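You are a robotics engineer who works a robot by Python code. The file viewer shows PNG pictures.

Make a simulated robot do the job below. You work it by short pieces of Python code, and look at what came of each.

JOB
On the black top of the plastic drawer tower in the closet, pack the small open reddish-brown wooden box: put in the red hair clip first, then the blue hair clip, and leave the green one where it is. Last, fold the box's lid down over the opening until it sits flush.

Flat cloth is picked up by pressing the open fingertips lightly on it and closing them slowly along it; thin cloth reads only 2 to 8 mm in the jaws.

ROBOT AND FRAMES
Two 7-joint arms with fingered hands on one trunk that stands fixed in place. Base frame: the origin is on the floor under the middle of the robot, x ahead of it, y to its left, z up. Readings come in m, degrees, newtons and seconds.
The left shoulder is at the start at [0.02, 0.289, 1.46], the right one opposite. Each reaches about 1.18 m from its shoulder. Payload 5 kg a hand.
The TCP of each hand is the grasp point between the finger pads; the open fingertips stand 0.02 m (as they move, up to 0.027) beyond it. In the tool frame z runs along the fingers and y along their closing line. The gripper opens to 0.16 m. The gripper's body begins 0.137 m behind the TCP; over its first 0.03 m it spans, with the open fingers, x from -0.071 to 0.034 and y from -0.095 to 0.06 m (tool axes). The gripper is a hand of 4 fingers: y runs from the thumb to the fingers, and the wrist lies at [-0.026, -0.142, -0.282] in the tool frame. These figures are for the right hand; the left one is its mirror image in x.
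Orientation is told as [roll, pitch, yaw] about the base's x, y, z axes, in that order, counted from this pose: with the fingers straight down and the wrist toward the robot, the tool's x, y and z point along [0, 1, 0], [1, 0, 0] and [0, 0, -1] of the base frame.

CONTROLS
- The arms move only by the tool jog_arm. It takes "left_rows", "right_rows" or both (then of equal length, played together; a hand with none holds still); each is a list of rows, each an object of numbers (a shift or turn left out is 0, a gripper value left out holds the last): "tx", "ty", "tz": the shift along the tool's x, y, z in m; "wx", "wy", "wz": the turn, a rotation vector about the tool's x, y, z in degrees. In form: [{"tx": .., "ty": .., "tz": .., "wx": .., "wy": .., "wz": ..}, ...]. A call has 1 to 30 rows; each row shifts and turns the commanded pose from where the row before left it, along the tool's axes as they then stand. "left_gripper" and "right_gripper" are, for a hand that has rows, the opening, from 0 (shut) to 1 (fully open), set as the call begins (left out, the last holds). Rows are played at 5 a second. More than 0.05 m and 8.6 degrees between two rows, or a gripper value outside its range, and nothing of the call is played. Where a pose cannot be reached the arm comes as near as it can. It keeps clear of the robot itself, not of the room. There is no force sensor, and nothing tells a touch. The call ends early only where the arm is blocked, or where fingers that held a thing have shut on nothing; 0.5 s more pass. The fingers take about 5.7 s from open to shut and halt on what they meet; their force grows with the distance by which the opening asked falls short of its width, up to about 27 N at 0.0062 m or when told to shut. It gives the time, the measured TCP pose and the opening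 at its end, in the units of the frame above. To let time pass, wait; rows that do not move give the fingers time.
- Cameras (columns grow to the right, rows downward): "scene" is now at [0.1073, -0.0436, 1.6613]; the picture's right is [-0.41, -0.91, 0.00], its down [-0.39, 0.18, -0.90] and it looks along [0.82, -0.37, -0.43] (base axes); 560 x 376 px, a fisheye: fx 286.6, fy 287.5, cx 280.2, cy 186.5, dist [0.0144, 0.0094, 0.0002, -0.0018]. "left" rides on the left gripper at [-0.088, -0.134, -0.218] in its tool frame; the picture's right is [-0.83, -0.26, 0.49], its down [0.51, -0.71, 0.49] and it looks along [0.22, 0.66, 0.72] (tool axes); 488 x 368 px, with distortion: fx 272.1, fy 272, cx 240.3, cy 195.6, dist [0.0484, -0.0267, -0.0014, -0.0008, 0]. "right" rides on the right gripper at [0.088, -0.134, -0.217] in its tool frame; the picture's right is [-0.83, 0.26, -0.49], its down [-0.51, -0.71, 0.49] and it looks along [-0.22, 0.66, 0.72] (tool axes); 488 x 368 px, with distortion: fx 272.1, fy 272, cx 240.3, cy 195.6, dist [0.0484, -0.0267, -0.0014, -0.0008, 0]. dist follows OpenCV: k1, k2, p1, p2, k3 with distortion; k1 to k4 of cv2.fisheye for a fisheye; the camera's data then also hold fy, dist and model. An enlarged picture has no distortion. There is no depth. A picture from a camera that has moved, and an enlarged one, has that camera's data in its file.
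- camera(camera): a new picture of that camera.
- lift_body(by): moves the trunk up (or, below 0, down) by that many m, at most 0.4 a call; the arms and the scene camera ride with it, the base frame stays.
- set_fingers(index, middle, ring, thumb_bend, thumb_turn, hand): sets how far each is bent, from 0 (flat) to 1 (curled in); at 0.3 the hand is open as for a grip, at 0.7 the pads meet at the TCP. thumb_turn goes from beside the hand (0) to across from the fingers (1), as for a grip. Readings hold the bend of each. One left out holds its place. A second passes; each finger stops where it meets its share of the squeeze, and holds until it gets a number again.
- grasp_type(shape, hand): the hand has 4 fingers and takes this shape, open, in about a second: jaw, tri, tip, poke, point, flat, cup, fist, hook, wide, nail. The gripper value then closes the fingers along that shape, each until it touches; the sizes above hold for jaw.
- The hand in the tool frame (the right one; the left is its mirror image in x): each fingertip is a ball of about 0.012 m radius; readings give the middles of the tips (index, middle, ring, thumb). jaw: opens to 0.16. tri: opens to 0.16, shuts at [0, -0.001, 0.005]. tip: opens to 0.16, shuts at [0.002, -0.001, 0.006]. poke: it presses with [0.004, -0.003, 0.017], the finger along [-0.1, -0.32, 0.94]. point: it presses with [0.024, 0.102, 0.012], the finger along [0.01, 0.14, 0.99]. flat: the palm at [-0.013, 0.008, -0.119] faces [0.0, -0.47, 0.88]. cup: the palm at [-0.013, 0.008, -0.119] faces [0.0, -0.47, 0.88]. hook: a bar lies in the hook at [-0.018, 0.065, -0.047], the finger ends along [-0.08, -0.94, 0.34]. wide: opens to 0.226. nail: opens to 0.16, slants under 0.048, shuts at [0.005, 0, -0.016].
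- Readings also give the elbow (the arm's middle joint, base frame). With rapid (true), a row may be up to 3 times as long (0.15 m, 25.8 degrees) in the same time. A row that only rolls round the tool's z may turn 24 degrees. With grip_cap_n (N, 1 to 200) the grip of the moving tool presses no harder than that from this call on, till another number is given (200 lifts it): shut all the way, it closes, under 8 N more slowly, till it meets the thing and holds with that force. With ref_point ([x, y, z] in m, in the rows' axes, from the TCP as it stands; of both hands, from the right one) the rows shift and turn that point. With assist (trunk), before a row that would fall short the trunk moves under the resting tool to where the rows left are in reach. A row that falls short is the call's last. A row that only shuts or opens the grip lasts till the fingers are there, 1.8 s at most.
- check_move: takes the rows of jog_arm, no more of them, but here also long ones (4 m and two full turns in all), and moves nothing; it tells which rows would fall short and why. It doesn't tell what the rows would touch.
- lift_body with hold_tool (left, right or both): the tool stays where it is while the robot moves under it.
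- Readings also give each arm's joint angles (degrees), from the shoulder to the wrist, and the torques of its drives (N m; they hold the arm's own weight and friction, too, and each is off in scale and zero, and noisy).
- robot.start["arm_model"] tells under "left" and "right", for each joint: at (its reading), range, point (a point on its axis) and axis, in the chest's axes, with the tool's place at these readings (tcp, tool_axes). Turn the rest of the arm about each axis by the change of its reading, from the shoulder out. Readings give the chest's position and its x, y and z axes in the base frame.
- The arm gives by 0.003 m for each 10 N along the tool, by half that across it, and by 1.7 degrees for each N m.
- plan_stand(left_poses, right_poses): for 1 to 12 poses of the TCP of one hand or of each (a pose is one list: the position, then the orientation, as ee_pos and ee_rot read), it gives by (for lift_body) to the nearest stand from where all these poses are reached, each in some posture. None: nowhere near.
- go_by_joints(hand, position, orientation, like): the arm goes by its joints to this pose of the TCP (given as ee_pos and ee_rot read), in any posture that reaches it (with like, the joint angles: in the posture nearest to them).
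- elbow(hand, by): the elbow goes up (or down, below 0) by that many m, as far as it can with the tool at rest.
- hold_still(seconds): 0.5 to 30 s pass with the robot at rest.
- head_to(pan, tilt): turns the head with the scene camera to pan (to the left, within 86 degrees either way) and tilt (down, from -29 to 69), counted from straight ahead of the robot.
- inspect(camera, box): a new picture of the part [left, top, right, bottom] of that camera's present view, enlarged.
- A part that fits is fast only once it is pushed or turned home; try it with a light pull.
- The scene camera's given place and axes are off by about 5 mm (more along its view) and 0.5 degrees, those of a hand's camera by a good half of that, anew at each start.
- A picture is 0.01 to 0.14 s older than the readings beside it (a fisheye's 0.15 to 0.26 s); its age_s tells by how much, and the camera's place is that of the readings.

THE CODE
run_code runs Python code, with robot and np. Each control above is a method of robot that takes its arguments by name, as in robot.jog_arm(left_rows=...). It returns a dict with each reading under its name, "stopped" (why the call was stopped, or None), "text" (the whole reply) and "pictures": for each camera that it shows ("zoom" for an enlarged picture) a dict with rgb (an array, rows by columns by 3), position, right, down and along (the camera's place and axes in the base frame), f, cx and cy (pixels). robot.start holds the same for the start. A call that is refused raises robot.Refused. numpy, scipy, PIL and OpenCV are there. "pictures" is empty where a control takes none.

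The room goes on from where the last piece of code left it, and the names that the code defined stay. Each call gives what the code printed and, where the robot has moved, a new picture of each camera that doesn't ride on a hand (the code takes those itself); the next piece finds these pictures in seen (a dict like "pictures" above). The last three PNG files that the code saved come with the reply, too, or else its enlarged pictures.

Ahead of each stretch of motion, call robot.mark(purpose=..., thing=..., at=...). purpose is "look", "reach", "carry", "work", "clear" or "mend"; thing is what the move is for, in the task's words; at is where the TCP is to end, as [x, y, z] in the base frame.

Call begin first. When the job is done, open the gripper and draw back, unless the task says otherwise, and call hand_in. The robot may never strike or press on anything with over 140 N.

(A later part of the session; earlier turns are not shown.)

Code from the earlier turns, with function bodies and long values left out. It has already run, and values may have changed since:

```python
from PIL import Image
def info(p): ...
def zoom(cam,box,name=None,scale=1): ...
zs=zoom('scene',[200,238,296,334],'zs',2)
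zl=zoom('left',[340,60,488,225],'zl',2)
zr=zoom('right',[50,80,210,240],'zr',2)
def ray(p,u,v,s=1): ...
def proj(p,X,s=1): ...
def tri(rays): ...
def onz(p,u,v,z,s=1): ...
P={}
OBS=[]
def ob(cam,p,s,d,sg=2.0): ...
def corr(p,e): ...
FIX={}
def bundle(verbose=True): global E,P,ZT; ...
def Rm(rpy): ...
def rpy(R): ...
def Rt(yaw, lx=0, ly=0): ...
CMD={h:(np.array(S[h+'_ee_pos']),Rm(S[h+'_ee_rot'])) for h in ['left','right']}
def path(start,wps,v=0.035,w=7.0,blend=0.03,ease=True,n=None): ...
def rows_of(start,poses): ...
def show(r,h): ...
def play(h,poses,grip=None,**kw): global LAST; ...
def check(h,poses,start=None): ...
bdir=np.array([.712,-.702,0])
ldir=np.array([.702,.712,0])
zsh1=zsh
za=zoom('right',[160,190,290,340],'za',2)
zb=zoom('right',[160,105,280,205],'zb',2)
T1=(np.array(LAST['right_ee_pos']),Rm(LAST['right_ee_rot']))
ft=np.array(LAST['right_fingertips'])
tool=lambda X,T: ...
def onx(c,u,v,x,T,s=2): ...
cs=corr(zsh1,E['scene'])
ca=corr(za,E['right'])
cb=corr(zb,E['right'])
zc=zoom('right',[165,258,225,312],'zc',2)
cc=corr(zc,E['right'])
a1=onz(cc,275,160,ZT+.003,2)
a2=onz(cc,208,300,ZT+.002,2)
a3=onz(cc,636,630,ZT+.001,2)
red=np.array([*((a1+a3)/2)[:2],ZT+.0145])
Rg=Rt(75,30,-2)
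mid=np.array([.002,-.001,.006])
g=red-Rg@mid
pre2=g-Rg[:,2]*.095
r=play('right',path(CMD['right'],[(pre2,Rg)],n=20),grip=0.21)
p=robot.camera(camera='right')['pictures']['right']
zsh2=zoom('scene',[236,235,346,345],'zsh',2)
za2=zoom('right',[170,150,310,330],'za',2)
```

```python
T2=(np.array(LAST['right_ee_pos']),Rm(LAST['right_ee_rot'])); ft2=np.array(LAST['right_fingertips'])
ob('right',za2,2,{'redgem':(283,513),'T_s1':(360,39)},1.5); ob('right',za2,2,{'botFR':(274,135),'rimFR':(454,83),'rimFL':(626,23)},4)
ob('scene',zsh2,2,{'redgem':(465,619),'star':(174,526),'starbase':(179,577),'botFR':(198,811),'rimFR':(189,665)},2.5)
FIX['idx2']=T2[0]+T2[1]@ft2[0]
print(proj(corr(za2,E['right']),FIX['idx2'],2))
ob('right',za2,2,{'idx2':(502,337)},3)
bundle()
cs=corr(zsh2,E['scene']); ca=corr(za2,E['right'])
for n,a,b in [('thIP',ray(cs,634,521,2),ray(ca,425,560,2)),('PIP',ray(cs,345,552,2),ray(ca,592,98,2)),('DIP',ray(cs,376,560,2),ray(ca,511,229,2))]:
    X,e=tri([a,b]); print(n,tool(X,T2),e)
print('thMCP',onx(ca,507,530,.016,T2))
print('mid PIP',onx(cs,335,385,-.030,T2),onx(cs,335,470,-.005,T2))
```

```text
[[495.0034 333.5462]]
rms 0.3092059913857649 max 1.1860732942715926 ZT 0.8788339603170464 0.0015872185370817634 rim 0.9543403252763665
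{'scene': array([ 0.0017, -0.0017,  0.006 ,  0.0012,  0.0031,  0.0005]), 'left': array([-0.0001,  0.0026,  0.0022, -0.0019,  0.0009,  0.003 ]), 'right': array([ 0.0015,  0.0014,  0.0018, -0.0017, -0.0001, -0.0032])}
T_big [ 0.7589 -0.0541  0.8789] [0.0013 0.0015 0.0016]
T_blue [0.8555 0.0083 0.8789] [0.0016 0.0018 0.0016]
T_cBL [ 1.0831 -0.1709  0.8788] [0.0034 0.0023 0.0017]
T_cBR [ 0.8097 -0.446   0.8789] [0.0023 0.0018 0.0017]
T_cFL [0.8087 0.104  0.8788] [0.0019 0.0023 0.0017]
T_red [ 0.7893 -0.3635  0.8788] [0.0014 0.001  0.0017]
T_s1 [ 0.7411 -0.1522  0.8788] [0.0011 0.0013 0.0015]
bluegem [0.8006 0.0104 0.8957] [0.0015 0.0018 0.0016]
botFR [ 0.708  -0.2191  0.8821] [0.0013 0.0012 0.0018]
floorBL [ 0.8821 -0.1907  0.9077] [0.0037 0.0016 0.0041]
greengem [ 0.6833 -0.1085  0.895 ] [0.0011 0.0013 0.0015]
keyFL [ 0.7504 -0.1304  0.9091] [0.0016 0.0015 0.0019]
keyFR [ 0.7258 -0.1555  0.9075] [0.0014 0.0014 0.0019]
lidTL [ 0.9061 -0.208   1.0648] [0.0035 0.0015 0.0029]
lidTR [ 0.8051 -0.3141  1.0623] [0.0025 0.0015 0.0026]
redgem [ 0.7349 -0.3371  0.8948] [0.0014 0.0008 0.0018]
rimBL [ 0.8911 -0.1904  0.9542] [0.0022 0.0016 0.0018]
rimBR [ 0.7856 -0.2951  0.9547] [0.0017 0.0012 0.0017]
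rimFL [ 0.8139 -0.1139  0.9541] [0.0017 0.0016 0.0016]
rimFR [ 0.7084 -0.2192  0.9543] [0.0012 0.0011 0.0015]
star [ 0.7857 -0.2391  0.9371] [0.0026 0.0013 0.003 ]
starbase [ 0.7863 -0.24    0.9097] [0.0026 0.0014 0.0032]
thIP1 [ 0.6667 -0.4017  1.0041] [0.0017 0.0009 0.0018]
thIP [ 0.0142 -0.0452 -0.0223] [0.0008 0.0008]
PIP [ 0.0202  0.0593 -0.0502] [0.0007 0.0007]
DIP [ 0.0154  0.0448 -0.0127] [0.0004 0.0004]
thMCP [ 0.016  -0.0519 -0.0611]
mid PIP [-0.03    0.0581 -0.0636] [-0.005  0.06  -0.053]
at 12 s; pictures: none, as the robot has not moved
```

```python
def boxframe():
    global C,bdir,ldir,RB,ZR
    C=np.mean([P[k] for k in ['rimFL','rimFR','rimBL','rimBR']],0); ZR=C[2]; C[2]=0
    l=P['rimFL']+P['rimBL']-P['rimFR']-P['rimBR']; l[2]=0; ldir=l/np.linalg.norm(l); bdir=np.array([ldir[1],-ldir[0],0])
    RB=np.stack([bdir,ldir,[0,0,1]],1)
boxframe()
tb=lambda X:(np.asarray(X)-C)@RB
fb=lambda x:C+RB@np.asarray(x,float)
print(C,np.degrees(np.arctan2(ldir[1],ldir[0])))
for k in P: print(k,tb(P[k]))
cs0=corr(zs,E['scene'])
print('inner corners',[tb(onz(cs0,u,v,ZR,2)) for u,v in [(222,588),(603,712),(735,486),(384,384)]])
print('tab',[tb(tri([ray(cs0,*a,2),ray(corr(zl,E['left']),*b,2),ray(corr(zr,E['right']),*c,2)])[0]) for a,b,c in [((532,68),(566,60),(679,110)),((626,87),(683,46),(705,177)),((530,108),(566,101),(661,133)),((624,131),(681,91),(688,198))]])
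print('lid bottom',[tb(tri([ray(cs0,*a,2),ray(corr(zl,E['left']),*b,2),ray(corr(zr,E['right']),*c,2)])[0]) for a,b,c in [((378,355),(426,334),(516,203)),((763,464),(845,336),(612,461))]])
print('star top',tb(tri([ray(cs0,602,541,2),ray(corr(zl,E['left']),698,430,2)])[0]))
def handmodel(w):
    d=(w-.0336)/2
    ch={'idx':[((.0023,.029+d,.006),.012),((.004,.044+.85*d,-.016),.0135),((.008,.058+.55*d,-.053),.015),((.015,.051,-.118),.017)],
    'mid':[((-.016,.052,-.118),.017),((-.016,.047,-.05),.015),((-.016,.005,-.048),.014),((-.016,-.006,-.073),.012)],
    'ring':[((-.05,.047,-.122),.02),((-.046,.035,-.06),.015),((-.045,-.003,-.062),.014),((-.045,-.011,-.087),.012)],
    'th':[((0,-.0306-d,.0045),.0135),((0,-.045-.85*d,-.027),.0155),((0,-.058-.5*d,-.08),.018),((0,-.06,-.15),.027)],
    'palm':[((-.055,.035,-.13),.022),((-.058,-.07,-.185),.024),((-.026,-.142,-.282),.05)]}
    out={}
    for k,c in ch.items():
        A=np.array([list(a)+[r] for a,r in c]); out[k]=np.concatenate([np.linspace(A[i],A[i+1],10) for i in range(len(A)-1)])
    return out
def sdbox(X,lo,hi):
    lo=np.array(lo);hi=np.array(hi);q=np.abs(X-(lo+hi)/2)-(hi-lo)/2
    return np.linalg.norm(np.maximum(q,0),axis=1)+np.minimum(q.max(1),0)
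HB,HL,WT=.0543,.0745,.007
def obst(Xb,lid=101):
    d={'front':sdbox(Xb,[-HB,-HL,ZT],[-HB+WT,HL,ZR]),'back':sdbox(Xb,[HB-WT,-HL,ZT],[HB,HL,ZR]),'left':sdbox(Xb,[-HB,HL-WT,ZT],[HB,HL,ZR]),'right':sdbox(Xb,[-HB,-HL,ZT],[HB,-HL+WT,ZR])}
    s=tb(P['star']); d['star']=np.minimum(sdbox(Xb,[s[0]-.003,s[1]-.012,.926],[s[0]+.003,s[1]+.012,.949]),sdbox(Xb,[s[0]-.003,s[1]-.003,.9],[s[0]+.003,s[1]+.003,.94]))
    a=np.radians(lid); u=np.array([-np.cos(a),0,np.sin(a)]); n=np.array([np.sin(a),0,np.cos(a)])
    Y=Xb-[.058,0,ZR+.003]; L=np.stack([Y@u,Y[:,1],Y@n],1)
    d['lid']=np.minimum(sdbox(L,[0,-HL,0],[.112,HL,.008]),sdbox(L,[.11,-.018,0],[.128,.018,.006]))
    return d
def clear(p,R,w,top=3):
    res=[]
    for k,A in handmodel(w).items():
        Xb=tb(p+A[:,:3]@R.T)
        for o,d in obst(Xb).items(): res.append((round(float((d-A[:,3]).min()),4),k,o))
    return sorted(res)[:top]
cc=corr(zc,E['right']); a1=onz(cc,275,160,ZT+.003,2);a3=onz(cc,636,630,ZT+.001,2)
red=np.array([*((a1+a3)/2)[:2],ZT+.0145]); print('red',red)
for yaw in (76,82):
  for lx in (15,20,25,30,35):
    for ly in (0,-3):
        R=Rt(yaw,lx,ly); print(yaw,lx,ly,clear(red-R@mid,R,.0336))
```

```text
[ 0.7997 -0.2047  0.    ] 44.87463015445545
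T_big [-0.1355  0.0773  0.8789]
T_blue [-0.1116  0.1898  0.8789]
T_cBL [0.176  0.2246 0.8788]
T_cBR [ 0.1781 -0.1632  0.8789]
T_cFL [-0.2124  0.2241  0.8788]
T_red [ 0.1052 -0.1194  0.8788]
T_s1 [-0.0785 -0.0045  0.8788]
bluegem [-0.1518  0.1524  0.8957]
botFR [-0.0546 -0.0752  0.8821]
floorBL [0.0482 0.0682 0.9077]
greengem [-0.1504 -0.0147  0.895 ]
keyFL [-0.0875  0.0174  0.9091]
keyFR [-0.087  -0.0178  0.9075]
lidTL [0.0774 0.073  1.0648]
lidTR [ 0.0813 -0.0734  1.0623]
redgem [ 0.0481 -0.1393  0.8948]
rimBL [0.0543 0.0748 0.9542]
rimBR [ 0.0541 -0.0739  0.9547]
rimFL [-0.0543  0.074   0.9541]
rimFR [-0.0541 -0.075   0.9543]
star [ 0.0145 -0.0343  0.9371]
starbase [ 0.0155 -0.0344  0.9097]
thIP1 [ 0.0458 -0.2332  1.0041]
inner corners [array([-0.0494,  0.0683,  0.9543]), array([-0.0498, -0.0674,  0.9543]), array([ 0.0488, -0.0673,  0.9543]), array([0.049 , 0.0668, 0.9543])]
tab [array([0.0825, 0.0182, 1.0797]), array([ 0.0813, -0.0175,  1.0811]), array([0.0788, 0.0182, 1.0655]), array([ 0.078 , -0.0173,  1.0662])]
lid bottom [array([0.0587, 0.0752, 0.9566]), array([ 0.058 , -0.0736,  0.9581])]
star top [ 0.0174 -0.0337  0.9484]
red [ 0.7496 -0.3409  0.8933]
76 15 0 [(-0.0066, 'ring', 'lid'), (-0.0006, 'palm', 'lid'), (-0.0005, 'mid', 'right')]
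76 15 -3 [(-0.0028, 'ring', 'lid'), (0.0024, 'mid', 'right'), (0.0031, 'palm', 'lid')]
76 20 0 [(-0.0008, 'ring', 'lid'), (0.0022, 'mid', 'right'), (0.005, 'idx', 'right')]
76 20 -3 [(0.0027, 'ring', 'lid'), (0.0052, 'mid', 'right'), (0.0082, 'idx', 'right')]
76 25 0 [(0.0039, 'ring', 'lid'), (0.0048, 'mid', 'right'), (0.0073, 'idx', 'right')]
76 25 -3 [(0.0071, 'ring', 'lid'), (0.0079, 'mid', 'right'), (0.0107, 'idx', 'right')]
76 30 0 [(0.0075, 'mid', 'right'), (0.0096, 'idx', 'right'), (0.0096, 'ring', 'lid')]
76 30 -3 [(0.0106, 'mid', 'right'), (0.0124, 'ring', 'lid'), (0.013, 'idx', 'right')]
76 35 0 [(0.01, 'mid', 'right'), (0.0117, 'idx', 'right'), (0.0159, 'ring', 'lid')]
76 35 -3 [(0.0133, 'mid', 'right'), (0.0142, 'idx', 'right'), (0.0185, 'ring', 'lid')]
82 15 0 [(-0.0051, 'ring', 'lid'), (0.0021, 'mid', 'right'), (0.0026, 'palm', 'lid')]
82 15 -3 [(-0.002, 'ring', 'lid'), (0.0048, 'palm', 'lid'), (0.0049, 'mid', 'right')]
82 20 0 [(0.0002, 'ring', 'lid'), (0.0052, 'mid', 'right'), (0.0081, 'ring', 'back')]
82 20 -3 [(0.0031, 'ring', 'lid'), (0.0081, 'mid', 'right'), (0.0117, 'ring', 'back')]
82 25 0 [(0.0061, 'ring', 'lid'), (0.0083, 'mid', 'right'), (0.0119, 'ring', 'back')]
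82 25 -3 [(0.0086, 'ring', 'lid'), (0.0113, 'mid', 'right'), (0.0154, 'ring', 'back')]
82 30 0 [(0.0113, 'mid', 'right'), (0.0126, 'ring', 'lid'), (0.0154, 'idx', 'right')]
82 30 -3 [(0.0145, 'mid', 'right'), (0.0149, 'ring', 'lid'), (0.0171, 'idx', 'right')]
82 35 0 [(0.0143, 'mid', 'right'), (0.0164, 'idx', 'right'), (0.0193, 'ring', 'lid')]
82 35 -3 [(0.0176, 'mid', 'right'), (0.0181, 'idx', 'right'), (0.0216, 'ring', 'lid')]
at 12 s; pictures: none, as the robot has not moved
```

```python
from scipy.optimize import differential_evolution
ZF=.9085
HM={w:np.concatenate(list(handmodel(w).values())) for w in (.027,)}
def clip_pts(b,l,yaw):
    a=np.radians(yaw-44.87); u=np.array([np.cos(a),np.sin(a),0]); v=np.array([-np.sin(a),np.cos(a),0])
    return np.array([[b,l,ZF+.008]+s*u+t*v for s in np.linspace(-.026,.026,9) for t in (-.005,.005)]),u,v
def score(b,l,yaw,lx,ly,other=None,dz=.002,det=False):
    R=Rt(yaw,lx,ly); p=fb([b,l,ZF+.0145+dz])-R@mid; A=HM[.027]; Xb=tb(p+A[:,:3]@R.T)
    d={'h_'+k:(v-A[:,3]).min() for k,v in obst(Xb).items()}
    cp,_,_=clip_pts(b,l,yaw)
    d.update({'c_'+k:v.min()-.005 for k,v in obst(np.r_[cp,cp+[0,0,.02]]).items()})
    if other is not None:
        op,_,_=clip_pts(*other)
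        d['h_other']=(np.linalg.norm(Xb[:,None]-op[None],axis=2)-A[:,3:4]-.006).min()
        d['c_other']=np.linalg.norm(cp[:,None]-op[None],axis=2).min()-.01
    return {k:round(float(v),4) for k,v in sorted(d.items(),key=lambda x:x[1])[:5]} if det else min(d.values())
for lx in (20,25,30):
    s=differential_evolution(lambda x:-score(x[0],x[1],x[2],lx,x[3]),[(-.03,.03),(-.05,.05),(-10,100),(-10,10)],seed=0,maxiter=40,popsize=12,polish=False)
    print(lx,s.x,score(s.x[0],s.x[1],s.x[2],lx,s.x[3],det=True))
def f2(x): return -min(score(*x[:5]),score(*x[5:],other=x[:3]))
for seed in (0,1):
    s=differential_evolution(f2,[(-.03,.03),(-.03,.05),(-10,100),(20,30),(-15,15),(-.03,.03),(-.03,.05),(-10,100),(0,30),(-15,15)],seed=seed,maxiter=120,popsize=8,polish=False)
    x=s.x; print(x,score(*x[:5],det=True),score(*x[5:],other=x[:3],det=True))
```

```text
20 [-0.0083 -0.0015 38.0363 -2.9929] {'c_front': 0.0076, 'h_star': 0.0076, 'h_front': 0.0077, 'h_left': 0.0077, 'c_star': 0.0078}
25 [-0.0083 -0.004  41.4905 -0.0781] {'h_front': 0.0067, 'h_star': 0.0067, 'h_left': 0.0067, 'c_star': 0.0067, 'h_right': 0.0068}
30 [-0.0057 -0.006  41.0241  1.3949] {'h_star': 0.0048, 'h_front': 0.0048, 'c_star': 0.0049, 'h_left': 0.0052, 'h_right': 0.0061}
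[-0.014  -0.0086 40.7589 20.2108  8.2893  0.0071  0.0285 84.5701 19.0917 -6.454 ] {'c_star': 0.0018, 'c_front': 0.002, 'h_left': 0.0021, 'h_front': 0.0053, 'h_right': 0.0094} {'h_star': 0.0018, 'h_back': 0.0018, 'h_left': 0.0019, 'h_front': 0.0021, 'h_other': 0.0022}
[-0.0125 -0.0093 43.2444 22.7509  3.7602  0.0092  0.0276 83.9466 20.7163 -4.1815] {'c_star': 0.0022, 'h_front': 0.0032, 'c_front': 0.0037, 'h_right': 0.0045, 'h_left': 0.008} {'h_star': 0.0015, 'h_front': 0.0017, 'h_other': 0.0017, 'h_left': 0.0017, 'h_back': 0.0019}
at 12 s; pictures: none, as the robot has not moved
```

```python
import time
A27=HM[.027]; A27=A27[A27[:,2]>-.14]
def score2(b,l,yaw,lx,ly,off,other=None,dz=.004,det=False):
    cp,u,_=clip_pts(b,l,yaw)
    R=Rt(yaw,lx,ly); p=fb(np.array([b,l,ZF+.0145+dz])+off*u)-R@mid; A=A27; Xb=tb(p+A[:,:3]@R.T); n=len(A)
    o=obst(np.r_[Xb,cp,cp+[0,0,.02]]); d={}
    for k,v in o.items(): d['h_'+k]=(v[:n]-A[:,3]).min(); d['c_'+k]=v[n:].min()-.005
    if other is not None:
        op,_,_=clip_pts(*other)
        d['h_other']=(np.linalg.norm(Xb[:,None]-op[None],axis=2)-A[:,3:4]-.006).min()
        d['c_other']=np.linalg.norm(cp[:,None]-op[None],axis=2).min()-.01
    return {k:round(float(v),4) for k,v in sorted(d.items(),key=lambda x:x[1])[:5]} if det else min(d.values())
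t0=time.time()
for y1,y2 in [((20,60),(60,120)),((20,60),(-30,25)),((60,120),(60,120)),((-30,25),(-30,25)),((60,120),(-30,50)),((-30,25),(30,120))]:
    f2=lambda x:-min(score2(*x[:6],dz=.003),score2(*x[6:],other=x[:3],dz=.005))
    s=differential_evolution(f2,[(-.03,.03),(-.04,.05),y1,(25,30),(-8,8),(-.008,.008),(-.03,.03),(-.04,.05),y2,(0,30),(-8,8),(-.008,.008)],seed=0,maxiter=110,popsize=6,polish=False,recombination=.9,mutation=(.4,.8))
    x=s.x; print(x,'\n  ',score2(*x[:6],dz=.003,det=True),score2(*x[6:],other=x[:3],dz=.005,det=True),time.time()-t0)
    if time.time()-t0>100: break
```

```text
[-0.0131 -0.0085 41.8202 26.6509  6.4679  0.003   0.008   0.029  85.0541 19.7391 -5.6893 -0.0015] 
   {'c_star': 0.0025, 'c_front': 0.003, 'h_left': 0.0034, 'h_front': 0.0037, 'h_right': 0.0078} {'h_back': 0.0024, 'h_star': 0.0024, 'h_front': 0.0024, 'h_other': 0.0024, 'c_other': 0.0024} 1.9171695709228516
[-0.0003  0.0172 54.6021 27.6107 -7.743  -0.0051 -0.0179 -0.0217  9.4283  7.3296  7.9984  0.008 ] 
   {'h_front': 0.0003, 'h_star': 0.0003, 'h_left': 0.0004, 'h_right': 0.0145, 'c_front': 0.0155} {'c_star': 0.0003, 'c_front': 0.0003, 'h_front': 0.0003, 'h_lid': 0.0003, 'h_right': 0.0003} 8.465317487716675
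[ 0.0163 -0.0106 73.885  25.0242 -2.3479  0.0047  0.0065  0.0333 93.0506 13.7013 -1.7106 -0.0011] 
   {'c_star': -0.0008, 'h_back': -0.0008, 'h_right': -0.0008, 'h_star': -0.0008, 'c_back': 0.0008} {'h_other': -0.0008, 'h_back': -0.0008, 'h_left': -0.0008, 'h_front': -0.0007, 'c_left': 0.0064} 11.637239694595337
[ 0.0173 -0.014  20.8882 26.0693  7.9255 -0.0078 -0.0168  0.0251 12.8763  0.0157 -7.8471  0.0073] 
   {'c_star': -0.0013, 'h_star': -0.0013, 'c_back': -0.0008, 'h_left': 0.0007, 'h_lid': 0.0076} {'h_other': -0.0013, 'h_left': -0.0013, 'c_other': -0.0013, 'h_front': -0.0013, 'c_front': 0.0008} 15.441490173339844
[ 0.0171 -0.0052 84.9609 25.0003  3.2067 -0.0008 -0.0162  0.0125 45.8114 12.178  -4.9398 -0.008 ] 
   {'h_back': 0.0, 'h_front': 0.0, 'h_star': 0.0, 'c_star': 0.0001, 'c_back': 0.0021} {'c_front': 0.0, 'c_other': 0.0001, 'h_front': 0.0001, 'h_other': 0.0001, 'h_left': 0.0002} 22.111937522888184
[ 0.0071 -0.0233 24.6291 27.6182  1.1827  0.0017 -0.0043  0.007  33.4429 20.7493  1.6484 -0.0017] 
   {'c_star': -0.005, 'h_right': -0.0047, 'h_star': -0.0021, 'c_back': 0.0091, 'h_front': 0.0102} {'h_other': -0.0047, 'h_left': -0.0037, 'c_other': 0.0036, 'h_star': 0.0084, 'h_front': 0.0084} 23.607175827026367
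at 12 s; pictures: none, as the robot has not moved
```

```python
Rg=Rt(76.5,29,-2)
g=red-Rg@mid
poses=path(CMD['right'],[(g-[0,-.0003,.0015],Rg)],v=.016)
print([clear(p,R,.0336,1)[0] for p,R in poses])
robot.mark(purpose='reach',thing='red hair clip',at=g.tolist())
r=play('right',poses)
def tips(r=None,h='right'):
    r=r or LAST
    return np.array(r[h+'_ee_pos'])+np.array(r[h+'_fingertips'])@Rm(r[h+'_ee_rot']).T
print(tips()[[0,3]],red)
za3=zoom('right',[185,205,305,320],'za',2)
zs3=zoom('scene',[226,245,336,355],'zsh',2)
```

```text
[(0.0484, 'idx', 'right'), (0.041, 'idx', 'right'), (0.0321, 'idx', 'right'), (0.0259, 'idx', 'right'), (0.0211, 'idx', 'right'), (0.016, 'mid', 'right'), (0.0103, 'mid', 'right'), (0.0091, 'mid', 'right')]
t 14.6 stopped None
  ee_pos [0.7477, -0.34, 0.9021]
  ee_rot [-29.2, -1.5, 77.3]
  gripper_width 0.0336
  bend [0.61, 0.93, 0.95, 0.62, 1.0]
  fingertips [[0.0023, 0.0289, 0.0062], [-0.0162, -0.006, -0.0729], [-0.0453, -0.0112, -0.0869], [-0.0013, -0.0296, 0.0047]]
  joint angles [82.2, 53.5, 61.0, 87.8, -57.5, -9.6, -84.0]
  joint torques [40.71, 2.13, 22.25, 0.82, 0.91, 2.81, 0.06]
  elbow [0.3054, -0.6302, 1.4032]
  cmd [ 0.7487 -0.3395  0.8981] [-29.0148  -1.7492  77.4699] err [-0.001  -0.0005  0.004 ] chest [0.0103, -0.0042, 1.4586]
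[[ 0.7551 -0.3119  0.8963]
 [ 0.7446 -0.3695  0.8979]] [ 0.7496 -0.3409  0.8933]
za 3.26 times; it has an f, cx and cy of its own (372, 488, 3) 887.2 228.5 -30.6
zsh 4.23 times; it has an f, cx and cy of its own (560, 560, 3) 1212.2 275.7 -249.9
at 15 s; pictures: scene, za.png, zsh.png
```

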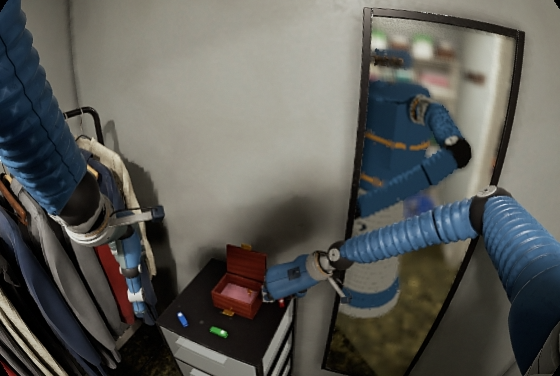

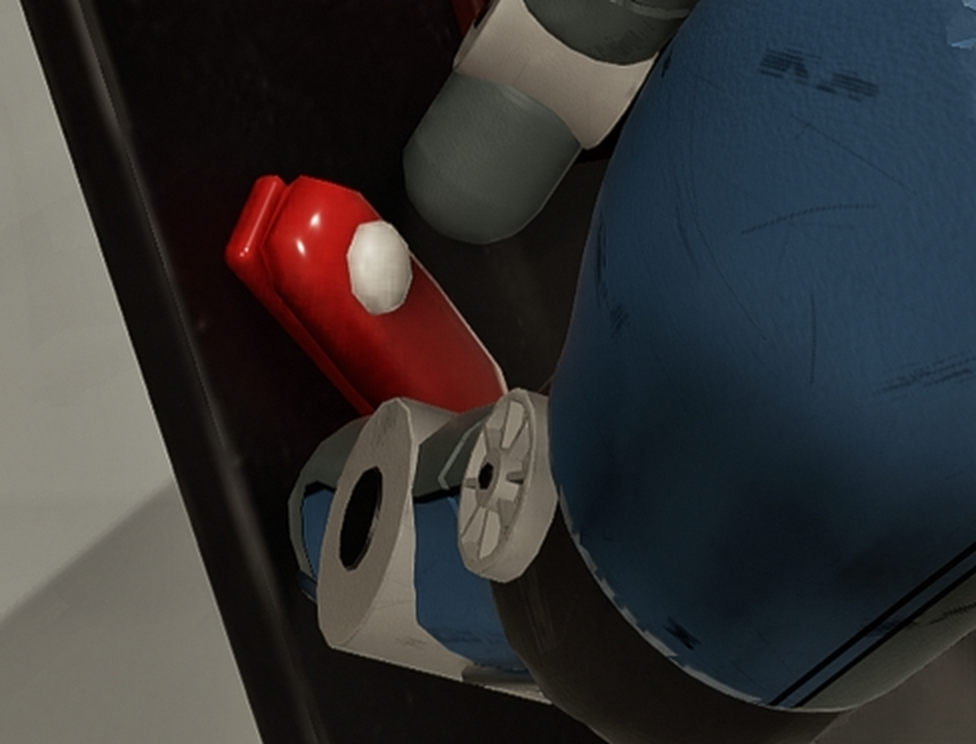

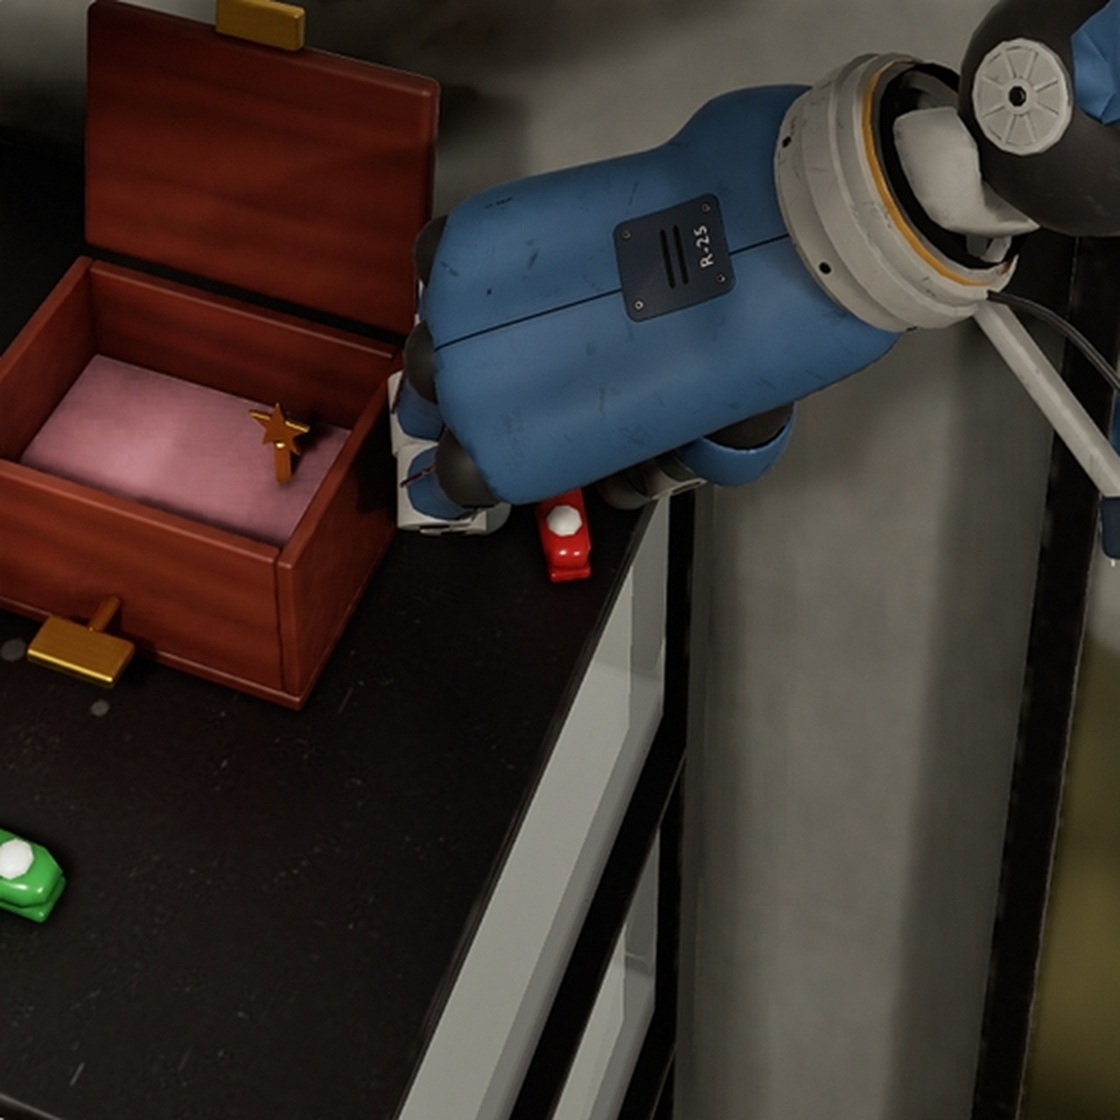

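```python
print(proj(corr(za3,E['right']),P['redgem'],2),proj(corr(zs3,E['scene']),[P['redgem'],P['T_s1'],P['star'],P['botFR'],P['lidTR']],2))
ob('right',za3,2,{'redgem':(379,267)},2); ob('scene',zs3,2,{'redgem':(564,520),'T_s1':(99,708),'star':(279,428)},2)
bundle(False); print(P['redgem'])
print(proj(corr(za3,E['right']),tips()[[0,3]],2))
r=robot.check_move(right_rows=[{'tz':0}]); print(r['text'])
ze=zoom('right',[120,40,290,200],'ze',2)
print(proj(corr(ze,E['right']),[P[k] for k in ['greengem','bluegem','T_big','T_s1','botFR','rimFR']],2))
```

```text
[[376.8586 272.0222]] [[564.2235 520.227 ]
 [ 99.7059 707.2844]
 [278.7655 428.6944]
 [301.7426 707.2265]
 [433.9623  87.1224]]
rms 0.3073730153872955 max 1.1763743059462806 ZT 0.8790274798907314 0.0015074644678508317 rim 0.9544425434177173
{'scene': array([ 0.0018, -0.0016,  0.0064,  0.0011,  0.0031,  0.0006]), 'left': array([ 0.    ,  0.0026,  0.0023, -0.0019,  0.0011,  0.003 ]), 'right': array([ 0.0015,  0.0017,  0.0021, -0.0014, -0.0001, -0.003 ])}
[ 0.7346 -0.337   0.8952]
[[479.1796 171.2811]
 [398.7666 514.9012]]
every row is in reach
right fingertips at the last pose, as now bent (base frame): [[0.755, -0.311, 0.895], [0.725, -0.342, 0.972], [0.742, -0.352, 0.998], [0.745, -0.369, 0.896]]
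ze 2.36 times; it has an f, cx and cy of its own (372, 488, 3) 642.6 326.1 361.7
[[617.167   91.6408]
 [832.3495 171.9449]
 [723.2376 209.7329]
 [658.8896 374.7147]
 [563.5901 466.6444]
 [838.3382 368.0879]]
at 15 s; pictures: scene, ze.png
```

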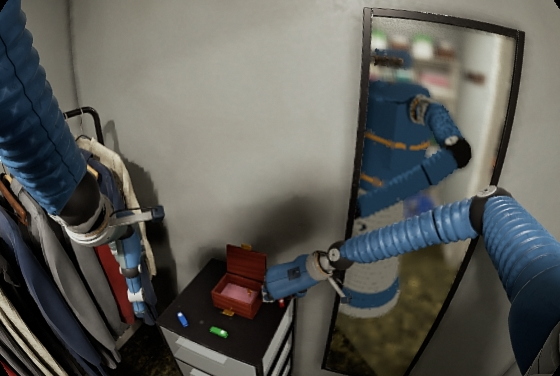

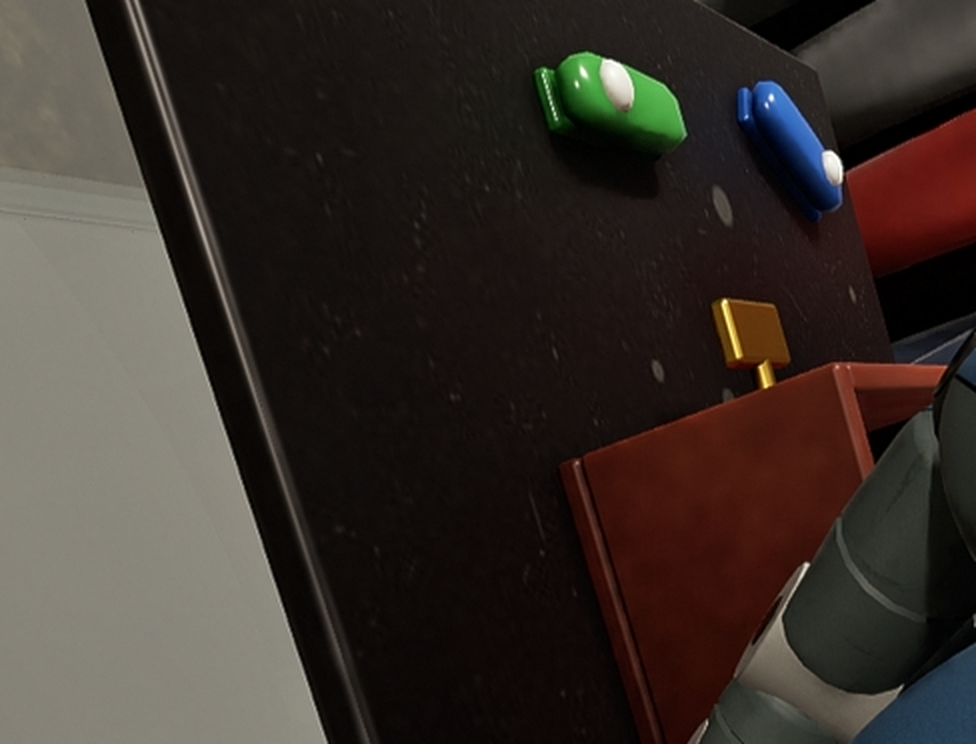

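```python
ob('right',ze,2,{'greengem':(617,85),'bluegem':(832,168),'T_big':(722,204),'T_s1':(657,371),'T_blue':(853,294)},1.5); ob('right',ze,2,{'botFR':(560,464),'rimFR':(835,364)},4)
bundle(False); boxframe(); print(P['redgem'])
th=np.array([0,-.03,.0047])
Rg2=Rt(76.5,29,0.5)
p2=CMD['right'][0]+CMD['right'][1]@th-Rg2@th+[0,0,-.0007]
poses=path(CMD['right'],[(p2,Rg2)],n=2,ease=False)+[(p2,Rg2)]*7
r=play('right',poses,grip=0.0,grip_cap_n=5)
print(tips()[[0,3]])
za4=zoom('right',[185,205,305,320],'za',2)
zs4=zoom('scene',[226,245,336,355],'zsh',2)
```

```text
rms 0.33106349430252835 max 1.152811508176531 ZT 0.8794828144004528 0.001436916987390939 rim 0.9546655101550976
{'scene': array([ 0.0019, -0.0014,  0.0078,  0.0008,  0.0034,  0.0001]), 'left': array([ 0.0006,  0.0025,  0.0026, -0.002 ,  0.0018,  0.0028]), 'right': array([ 0.0018,  0.0016,  0.0029, -0.0022, -0.0007, -0.0028])}
[ 0.7339 -0.3373  0.896 ]
t 17.0 stopped None
  ee_pos [0.7501, -0.3366, 0.9033]
  ee_rot [-29.1, -0.1, 76.2]
  gripper_width 0.0112
  bend [0.65, 0.99, 1.0, 0.67, 1.0]
  fingertips [[0.0031, 0.0199, 0.0071], [-0.0148, -0.0045, -0.0883], [-0.0448, -0.0084, -0.1007], [0.0004, -0.0193, 0.0046]]
  joint angles [87.6, 50.8, 53.2, 88.5, -58.7, -6.3, -78.3]
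  joint torques [38.19, 0.6, 18.25, -2.02, 0.62, 1.77, -0.18]
  elbow [0.3246, -0.6176, 1.4243]
  cmd [ 0.7493 -0.3395  0.8962] [-29.0009   0.4373  76.2576] err [0.0008 0.0029 0.0071] chest [0.0103, -0.0038, 1.4586]
[[ 0.7556 -0.3174  0.8956]
 [ 0.7473 -0.3558  0.8991]]
za 3.26 times; it has an f, cx and cy of its own (372, 488, 3) 887.2 228.5 -30.6
zsh 4.23 times; it has an f, cx and cy of its own (560, 560, 3) 1212.2 275.7 -249.9
at 17 s; pictures: scene, za.png, zsh.png
```

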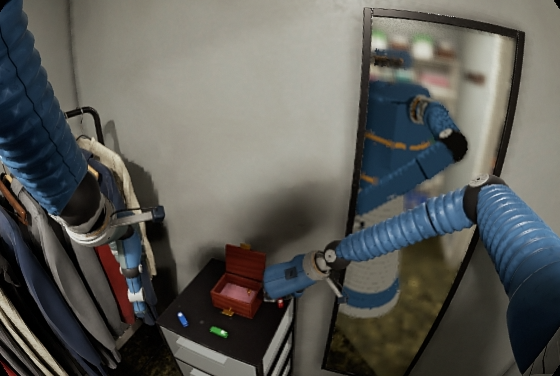

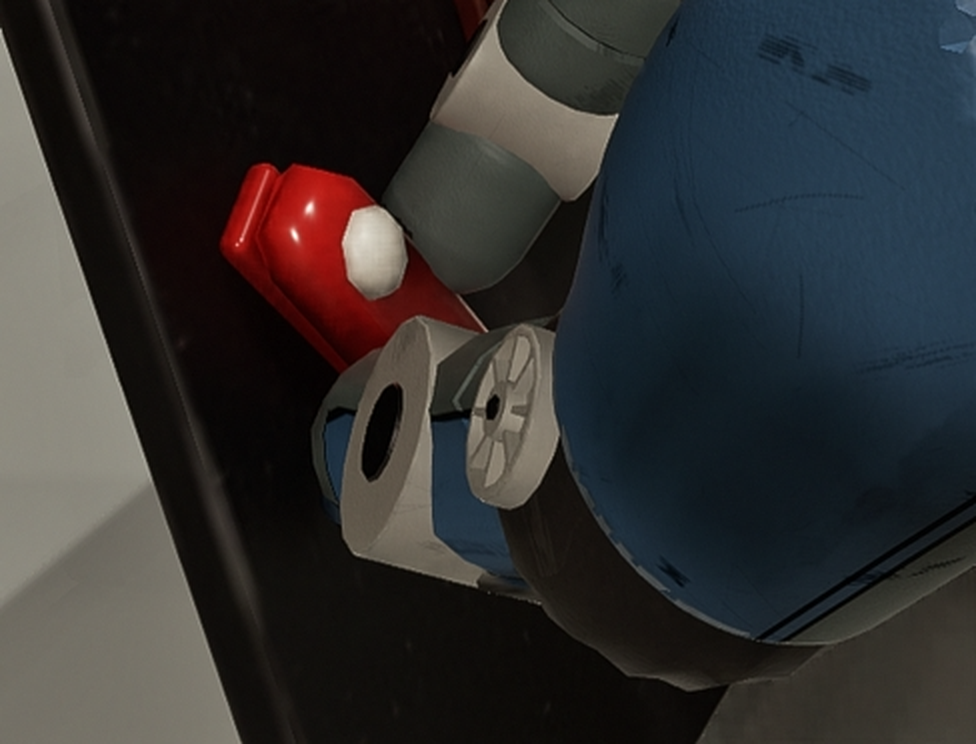

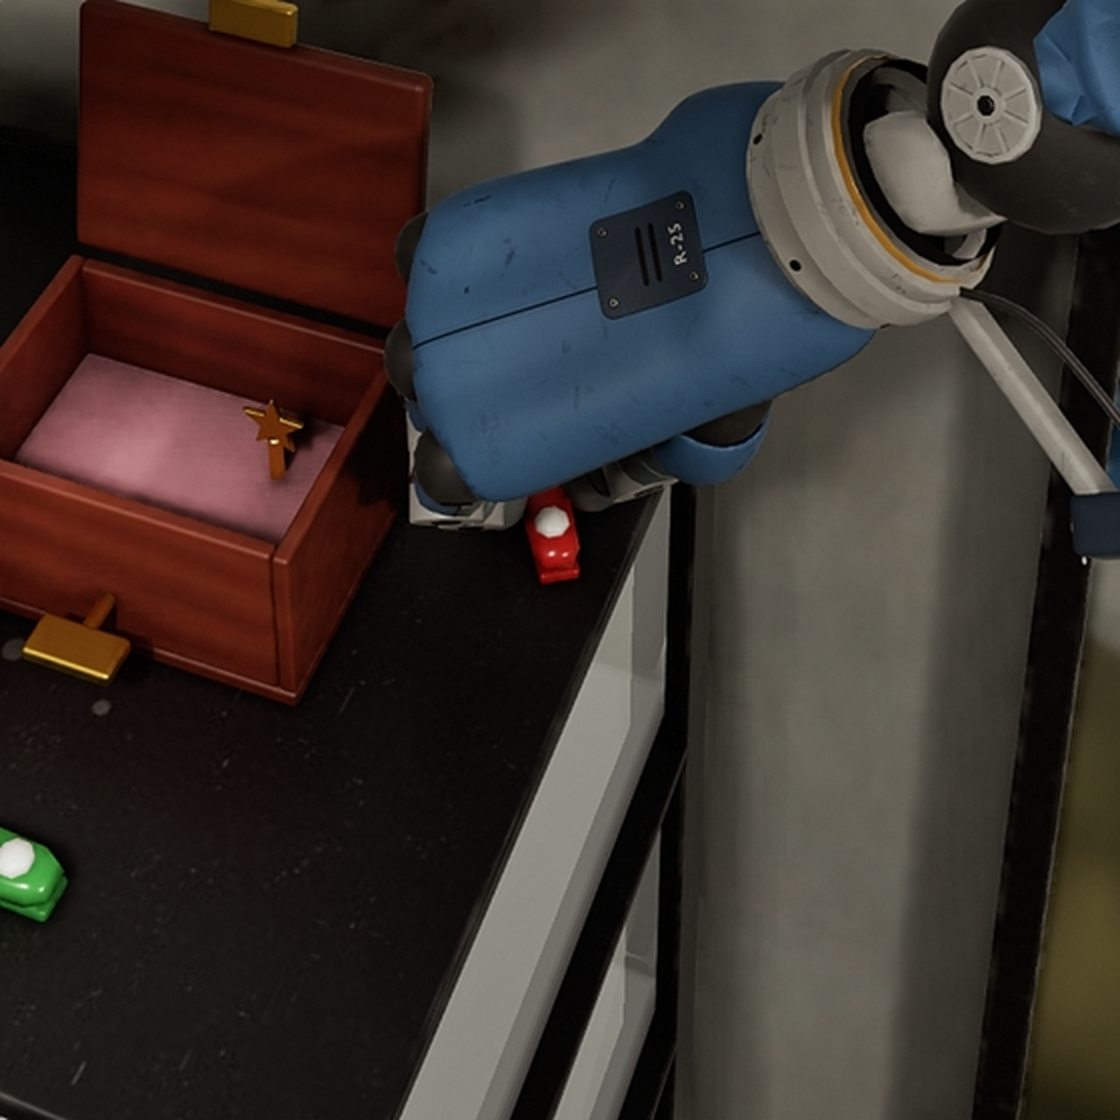

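```python
Tgr=(np.array(LAST['right_ee_pos']),Rm(LAST['right_ee_rot']))
robot.mark(purpose='carry',thing='red hair clip',at=fb([-.012,-.008,.93]).tolist())
Rl=Rt(76.5,29,-2.5)
pl=CMD['right'][0]+np.array([-.016,-.001,.04])
r=play('right',path(CMD['right'],[(pl,Rl)],n=5,ease=False))
print(tips()[[0,3]])
za5=zoom('right',[185,205,305,320],'za',2)
zs5=zoom('scene',[206,238,316,348],'zsh',2)
```

```text
t 18.6 stopped None
  ee_pos [0.732, -0.3396, 0.9386]
  ee_rot [-29.4, -2.1, 77.5]
  gripper_width 0.0112
  bend [0.65, 0.98, 0.99, 0.67, 1.0]
  fingertips [[0.0031, 0.0185, 0.0071], [-0.0149, -0.0045, -0.0855], [-0.0451, -0.0089, -0.0968], [0.0003, -0.0196, 0.0056]]
  joint angles [89.4, 55.8, 55.3, 93.5, -58.9, -8.6, -80.0]
  joint torques [41.42, 0.07, 23.87, 0.47, 0.96, 2.9, 0.01]
  elbow [0.2974, -0.6431, 1.436]
  cmd [ 0.7333 -0.3405  0.9362] [-29.0231  -2.1864  77.7126] err [-0.0013  0.0009  0.0024] chest [0.0112, -0.0056, 1.4585]
[[ 0.7368 -0.3214  0.9316]
 [ 0.7302 -0.3591  0.9329]]
za 3.26 times; it has an f, cx and cy of its own (372, 488, 3) 887.2 228.5 -30.6
zsh 4.25 times; it has an f, cx and cy of its own (560, 560, 3) 1219.3 374.6 -221.4
at 19 s; pictures: scene, za.png, zsh.png
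```

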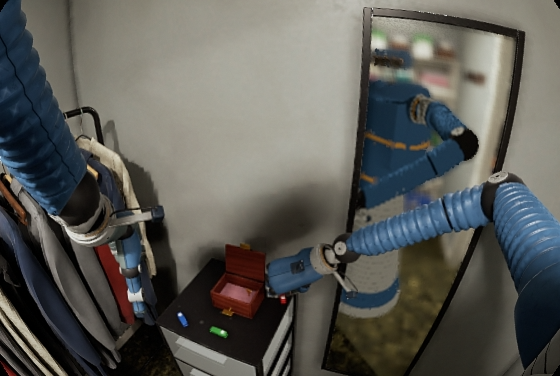

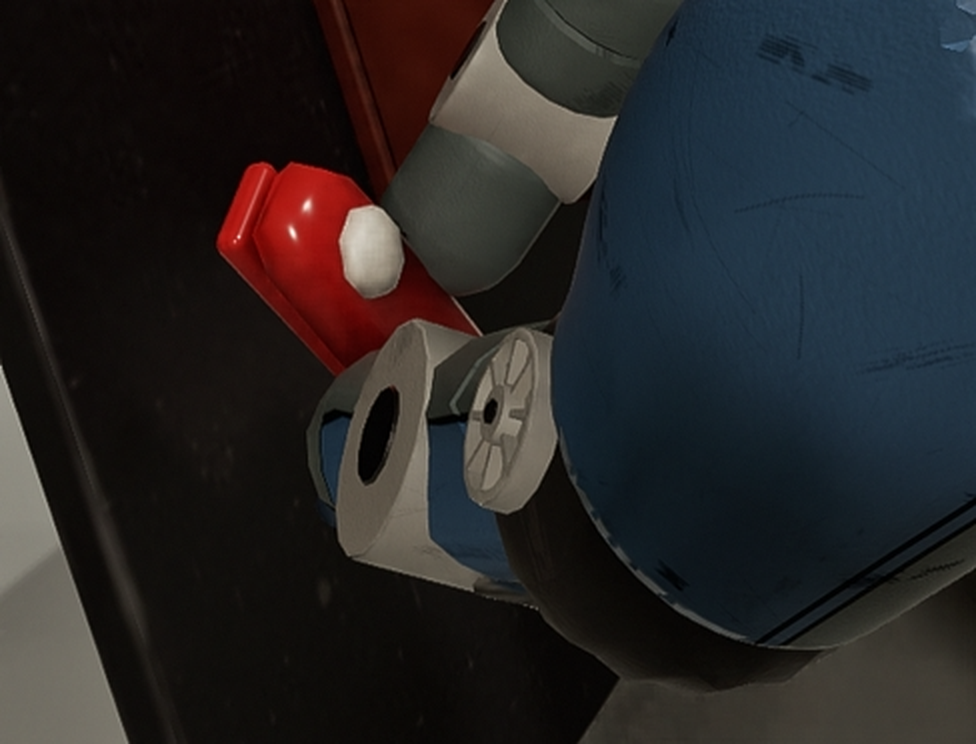

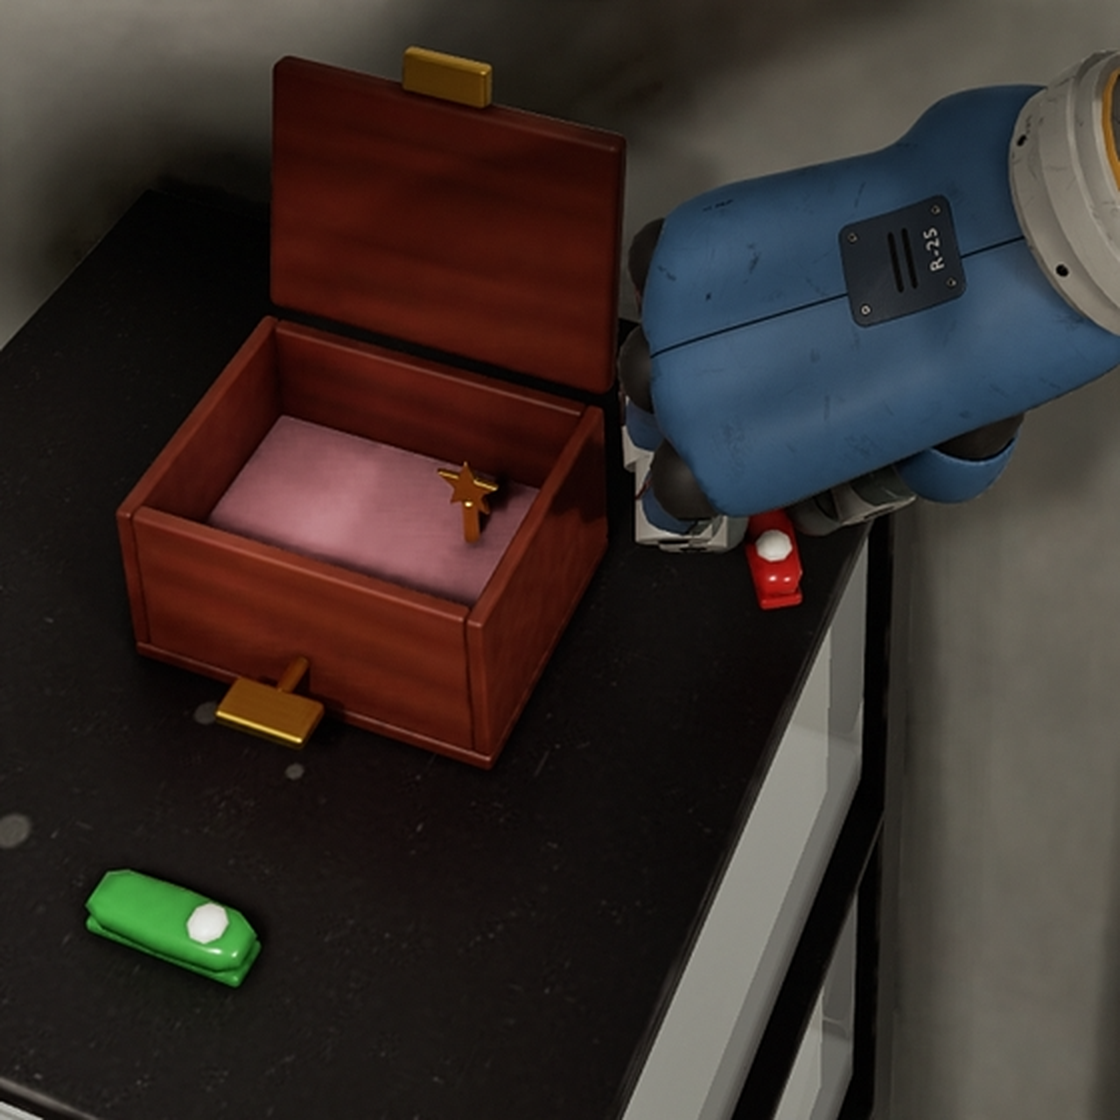

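```python
print('clear at grasp',clear(*Tgr,.0336,5))
for q in [(-.071,.06,-.137),(-.071,.06,-.11),(-.08,.04,-.11),(-.06,.065,-.06),(-.03,.065,-.045)]:
    o=obst(tb([Tgr[0]+Tgr[1]@q])); print(q,tb(Tgr[0]+Tgr[1]@q),{k:round(v[0],4) for k,v in o.items() if v[0]<.02})
c5=corr(zs5,E['scene']); c0=corr(zs,E['scene'])
for n,a,b,z in [('s1',(294,771),(394,897),ZT),('green',(207,923),(293,1072),.896),('FL',(118,511),(198,596),ZR),('BL',(268,316),(372,369),ZR),('BR',(601,409),(762,480),ZR),('botFR',(490,769),(630,897),.882),('star',(467,489),(603,572),.937)]:
    print(n,(onz(c5,*a,z,2)-onz(c0,*b,z,2))@RB)
zl5=zoom('left',[340,60,488,225],'zl',2)
T5=(np.array(LAST['right_ee_pos']),Rm(LAST['right_ee_rot']))
X,e=tri([ray(c5,773,545,2),ray(corr(za5,E['right']),371,251,2)]); print('gem',X,e,tool(X,T5))
```

```text
clear at grasp [(0.003, 'mid', 'right'), (0.0053, 'idx', 'right'), (0.006, 'ring', 'lid'), (0.0134, 'mid', 'back'), (0.0141, 'ring', 'back')]
(-0.071, 0.06, -0.137) [ 0.0236 -0.0786  1.0576] {}
(-0.071, 0.06, -0.11) [ 0.0348 -0.0717  1.034 ] {}
(-0.08, 0.04, -0.11) [ 0.0519 -0.0847  1.0384] {}
(-0.06, 0.065, -0.06) [ 0.0447 -0.0598  0.985 ] {'lid': np.float64(0.0183)}
(-0.03, 0.065, -0.045) [ 0.0285 -0.0696  0.9573] {'back': np.float64(0.019), 'right': np.float64(0.0027)}
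s1 [0.     0.0007 0.    ]
green [-0.0003  0.0004  0.    ]
FL [-0.0006  0.0033  0.    ]
BL [-0.001   0.0034  0.    ]
BR [-0.0002  0.0049  0.    ]
botFR [-0.0002  0.0035  0.    ]
star [-0.0001  0.0036  0.    ]
zl 2.29 times; it has an f, cx and cy of its own (372, 488, 3) 622.3 -88.0 305.3
gem [ 0.7198 -0.3349  0.9306] [0.0004 0.0004] [0.0152 0.0016 0.0006]
at 19 s; pictures: zl.png
```

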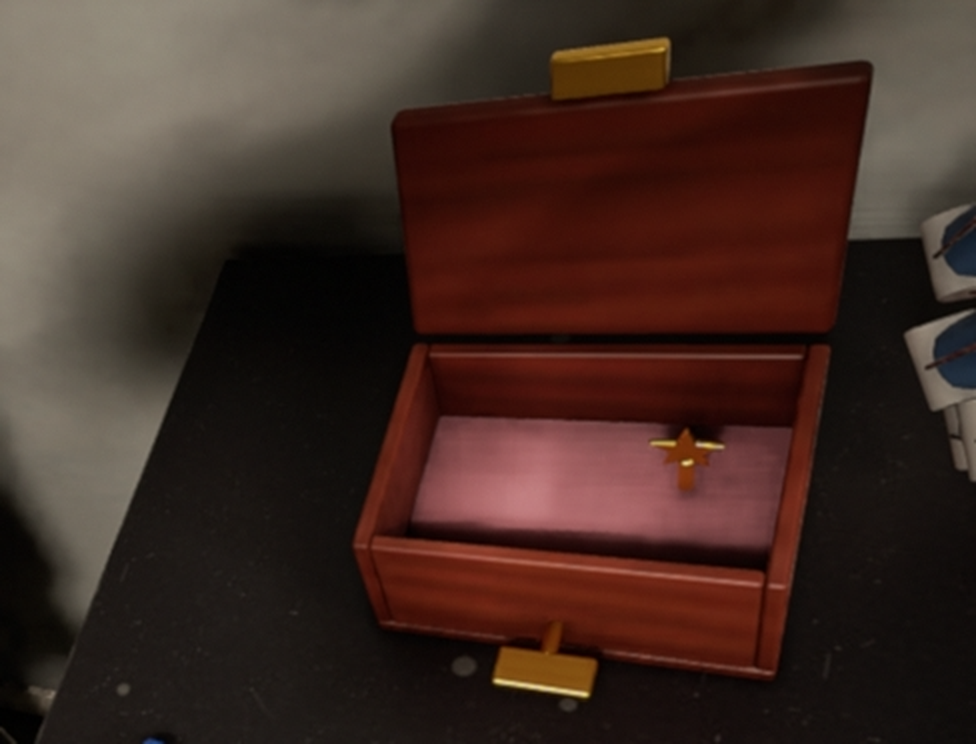

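```python
BOXK=['rimFL','rimFR','rimBL','rimBR','botFR','lidTL','lidTR','star','starbase','keyFL','keyFR','floorBL']
P0=dict(P)
sh=ldir*.0031-bdir*.0003
for k in BOXK: P[k]=P0[k]+sh
boxframe()
print(C,ZT,ZR,P['floorBL'],P['starbase'])
a=np.radians(-14); ur=np.array([np.cos(a),np.sin(a),0]); vr=np.array([-ur[1],ur[0],0])
gemw=Tgr[0]+Tgr[1]@[.0152,.0016,.0006]; cw=gemw+ur*.0152-[0,0,.0165]
CLIPT=tool(np.array([cw+s*ur+t*vr+[0,0,h] for s in (-.03,-.015,0,.015,.03) for t in (-.009,.009) for h in (0,.013)]),Tgr)
cT=tool(cw,Tgr); print('clip base centre in tool',cT)
def clipclear(p,R):
    o=obst(tb(p+CLIPT@R.T)); return sorted((round(float(v.min()),4),k) for k,v in o.items())[:2]
Rp=Rt(42,27,3)
place=fb([-.011,-.007,.9095])-Rp@cT
print(place,clear(place,Rp,.024,5),clipclear(place,Rp))
hov=place+[0,0,.052]
ERR=np.array([-.001,.0005,.0025])
poses=path(CMD['right'],[(fb([.0,-.125,1.005]),Rt(66,29,-2)),(fb([-.013,-.04,1.005]),Rt(46,27,2)),(hov-ERR,Rp)],v=.02,blend=.025)
cl=[(clear(p+ERR,R,.013,1)[0],clipclear(p+ERR,R)[0]) for p,R in poses]
for c in cl: print(c)
if min(min(c[0][0],c[1][0]) for c in cl)>.007:
    robot.mark(purpose='carry',thing='red hair clip',at=place.tolist())
    r=play('right',poses)
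    za6=zoom('right',[130,180,320,350],'za',2)
    zs6=zoom('scene',[196,228,306,338],'zsh',2)
    zl6=zoom('left',[340,90,488,225],'zl',2)
```

```text
[ 0.801 -0.203  0.   ] 0.8794828144004528 0.9546655101550976 [ 0.883  -0.1891  0.9083] [ 0.7875 -0.2382  0.9103]
clip base centre in tool [0.0099 0.0015 0.0224]
[ 0.7871 -0.1993  0.934 ] [(0.0031, 'idx', 'front'), (0.0043, 'th', 'front'), (0.0066, 'th', 'right'), (0.009, 'idx', 'left'), (0.0102, 'th', 'star')] [(0.0057, 'front'), (0.0064, 'star')]
((0.0326, 'ring', 'lid'), (0.0454, 'back'))
((0.0312, 'idx', 'right'), (0.0426, 'back'))
((0.0306, 'idx', 'right'), (0.0389, 'back'))
((0.033, 'idx', 'right'), (0.0354, 'back'))
((0.0366, 'idx', 'right'), (0.0339, 'right'))
((0.038, 'idx', 'right'), (0.0332, 'right'))
((0.0362, 'idx', 'right'), (0.0301, 'right'))
((0.0345, 'idx', 'right'), (0.0278, 'right'))
((0.0372, 'th', 'right'), (0.0276, 'right'))
((0.0339, 'th', 'right'), (0.0278, 'front'))
((0.0314, 'th', 'right'), (0.0221, 'front'))
((0.0321, 'th', 'right'), (0.0155, 'front'))
((0.029, 'th', 'star'), (0.0115, 'front'))
((0.0277, 'th', 'star'), (0.0101, 'front'))
t 22.4 stopped None
  ee_pos [0.7863, -0.1977, 0.9861]
  ee_rot [-27.2, 2.6, 40.6]
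  gripper_width 0.0108
  bend [0.65, 0.99, 1.0, 0.68, 1.0]
  fingertips [[0.0031, 0.0185, 0.0071], [-0.0155, -0.0046, -0.0875], [-0.0452, -0.0079, -0.0998], [0.0003, -0.0196, 0.0056]]
  joint angles [117.1, -4.3, 7.0, 95.8, 6.7, 21.9, -52.5]
  joint torques [51.04, 3.0, 2.92, -12.26, 0.1, 3.56, 0.05]
  elbow [0.4313, -0.2491, 1.6334]
  cmd [ 0.7881 -0.1998  0.9835] [-27.0318   2.6728  40.637 ] err [-0.0018  0.0021  0.0026] chest [0.011, -0.0006, 1.4597]
za 2.21 times; it has an f, cx and cy of its own (372, 488, 3) 601.8 277.1 34.3
zsh 4.33 times; it has an f, cx and cy of its own (560, 560, 3) 1241.0 424.8 -181.0
zl 2.79 times; it has an f, cx and cy of its own (372, 488, 3) 758.5 -214.0 290.6
at 22 s; pictures: scene, za.png, zsh.png, zl.png
```

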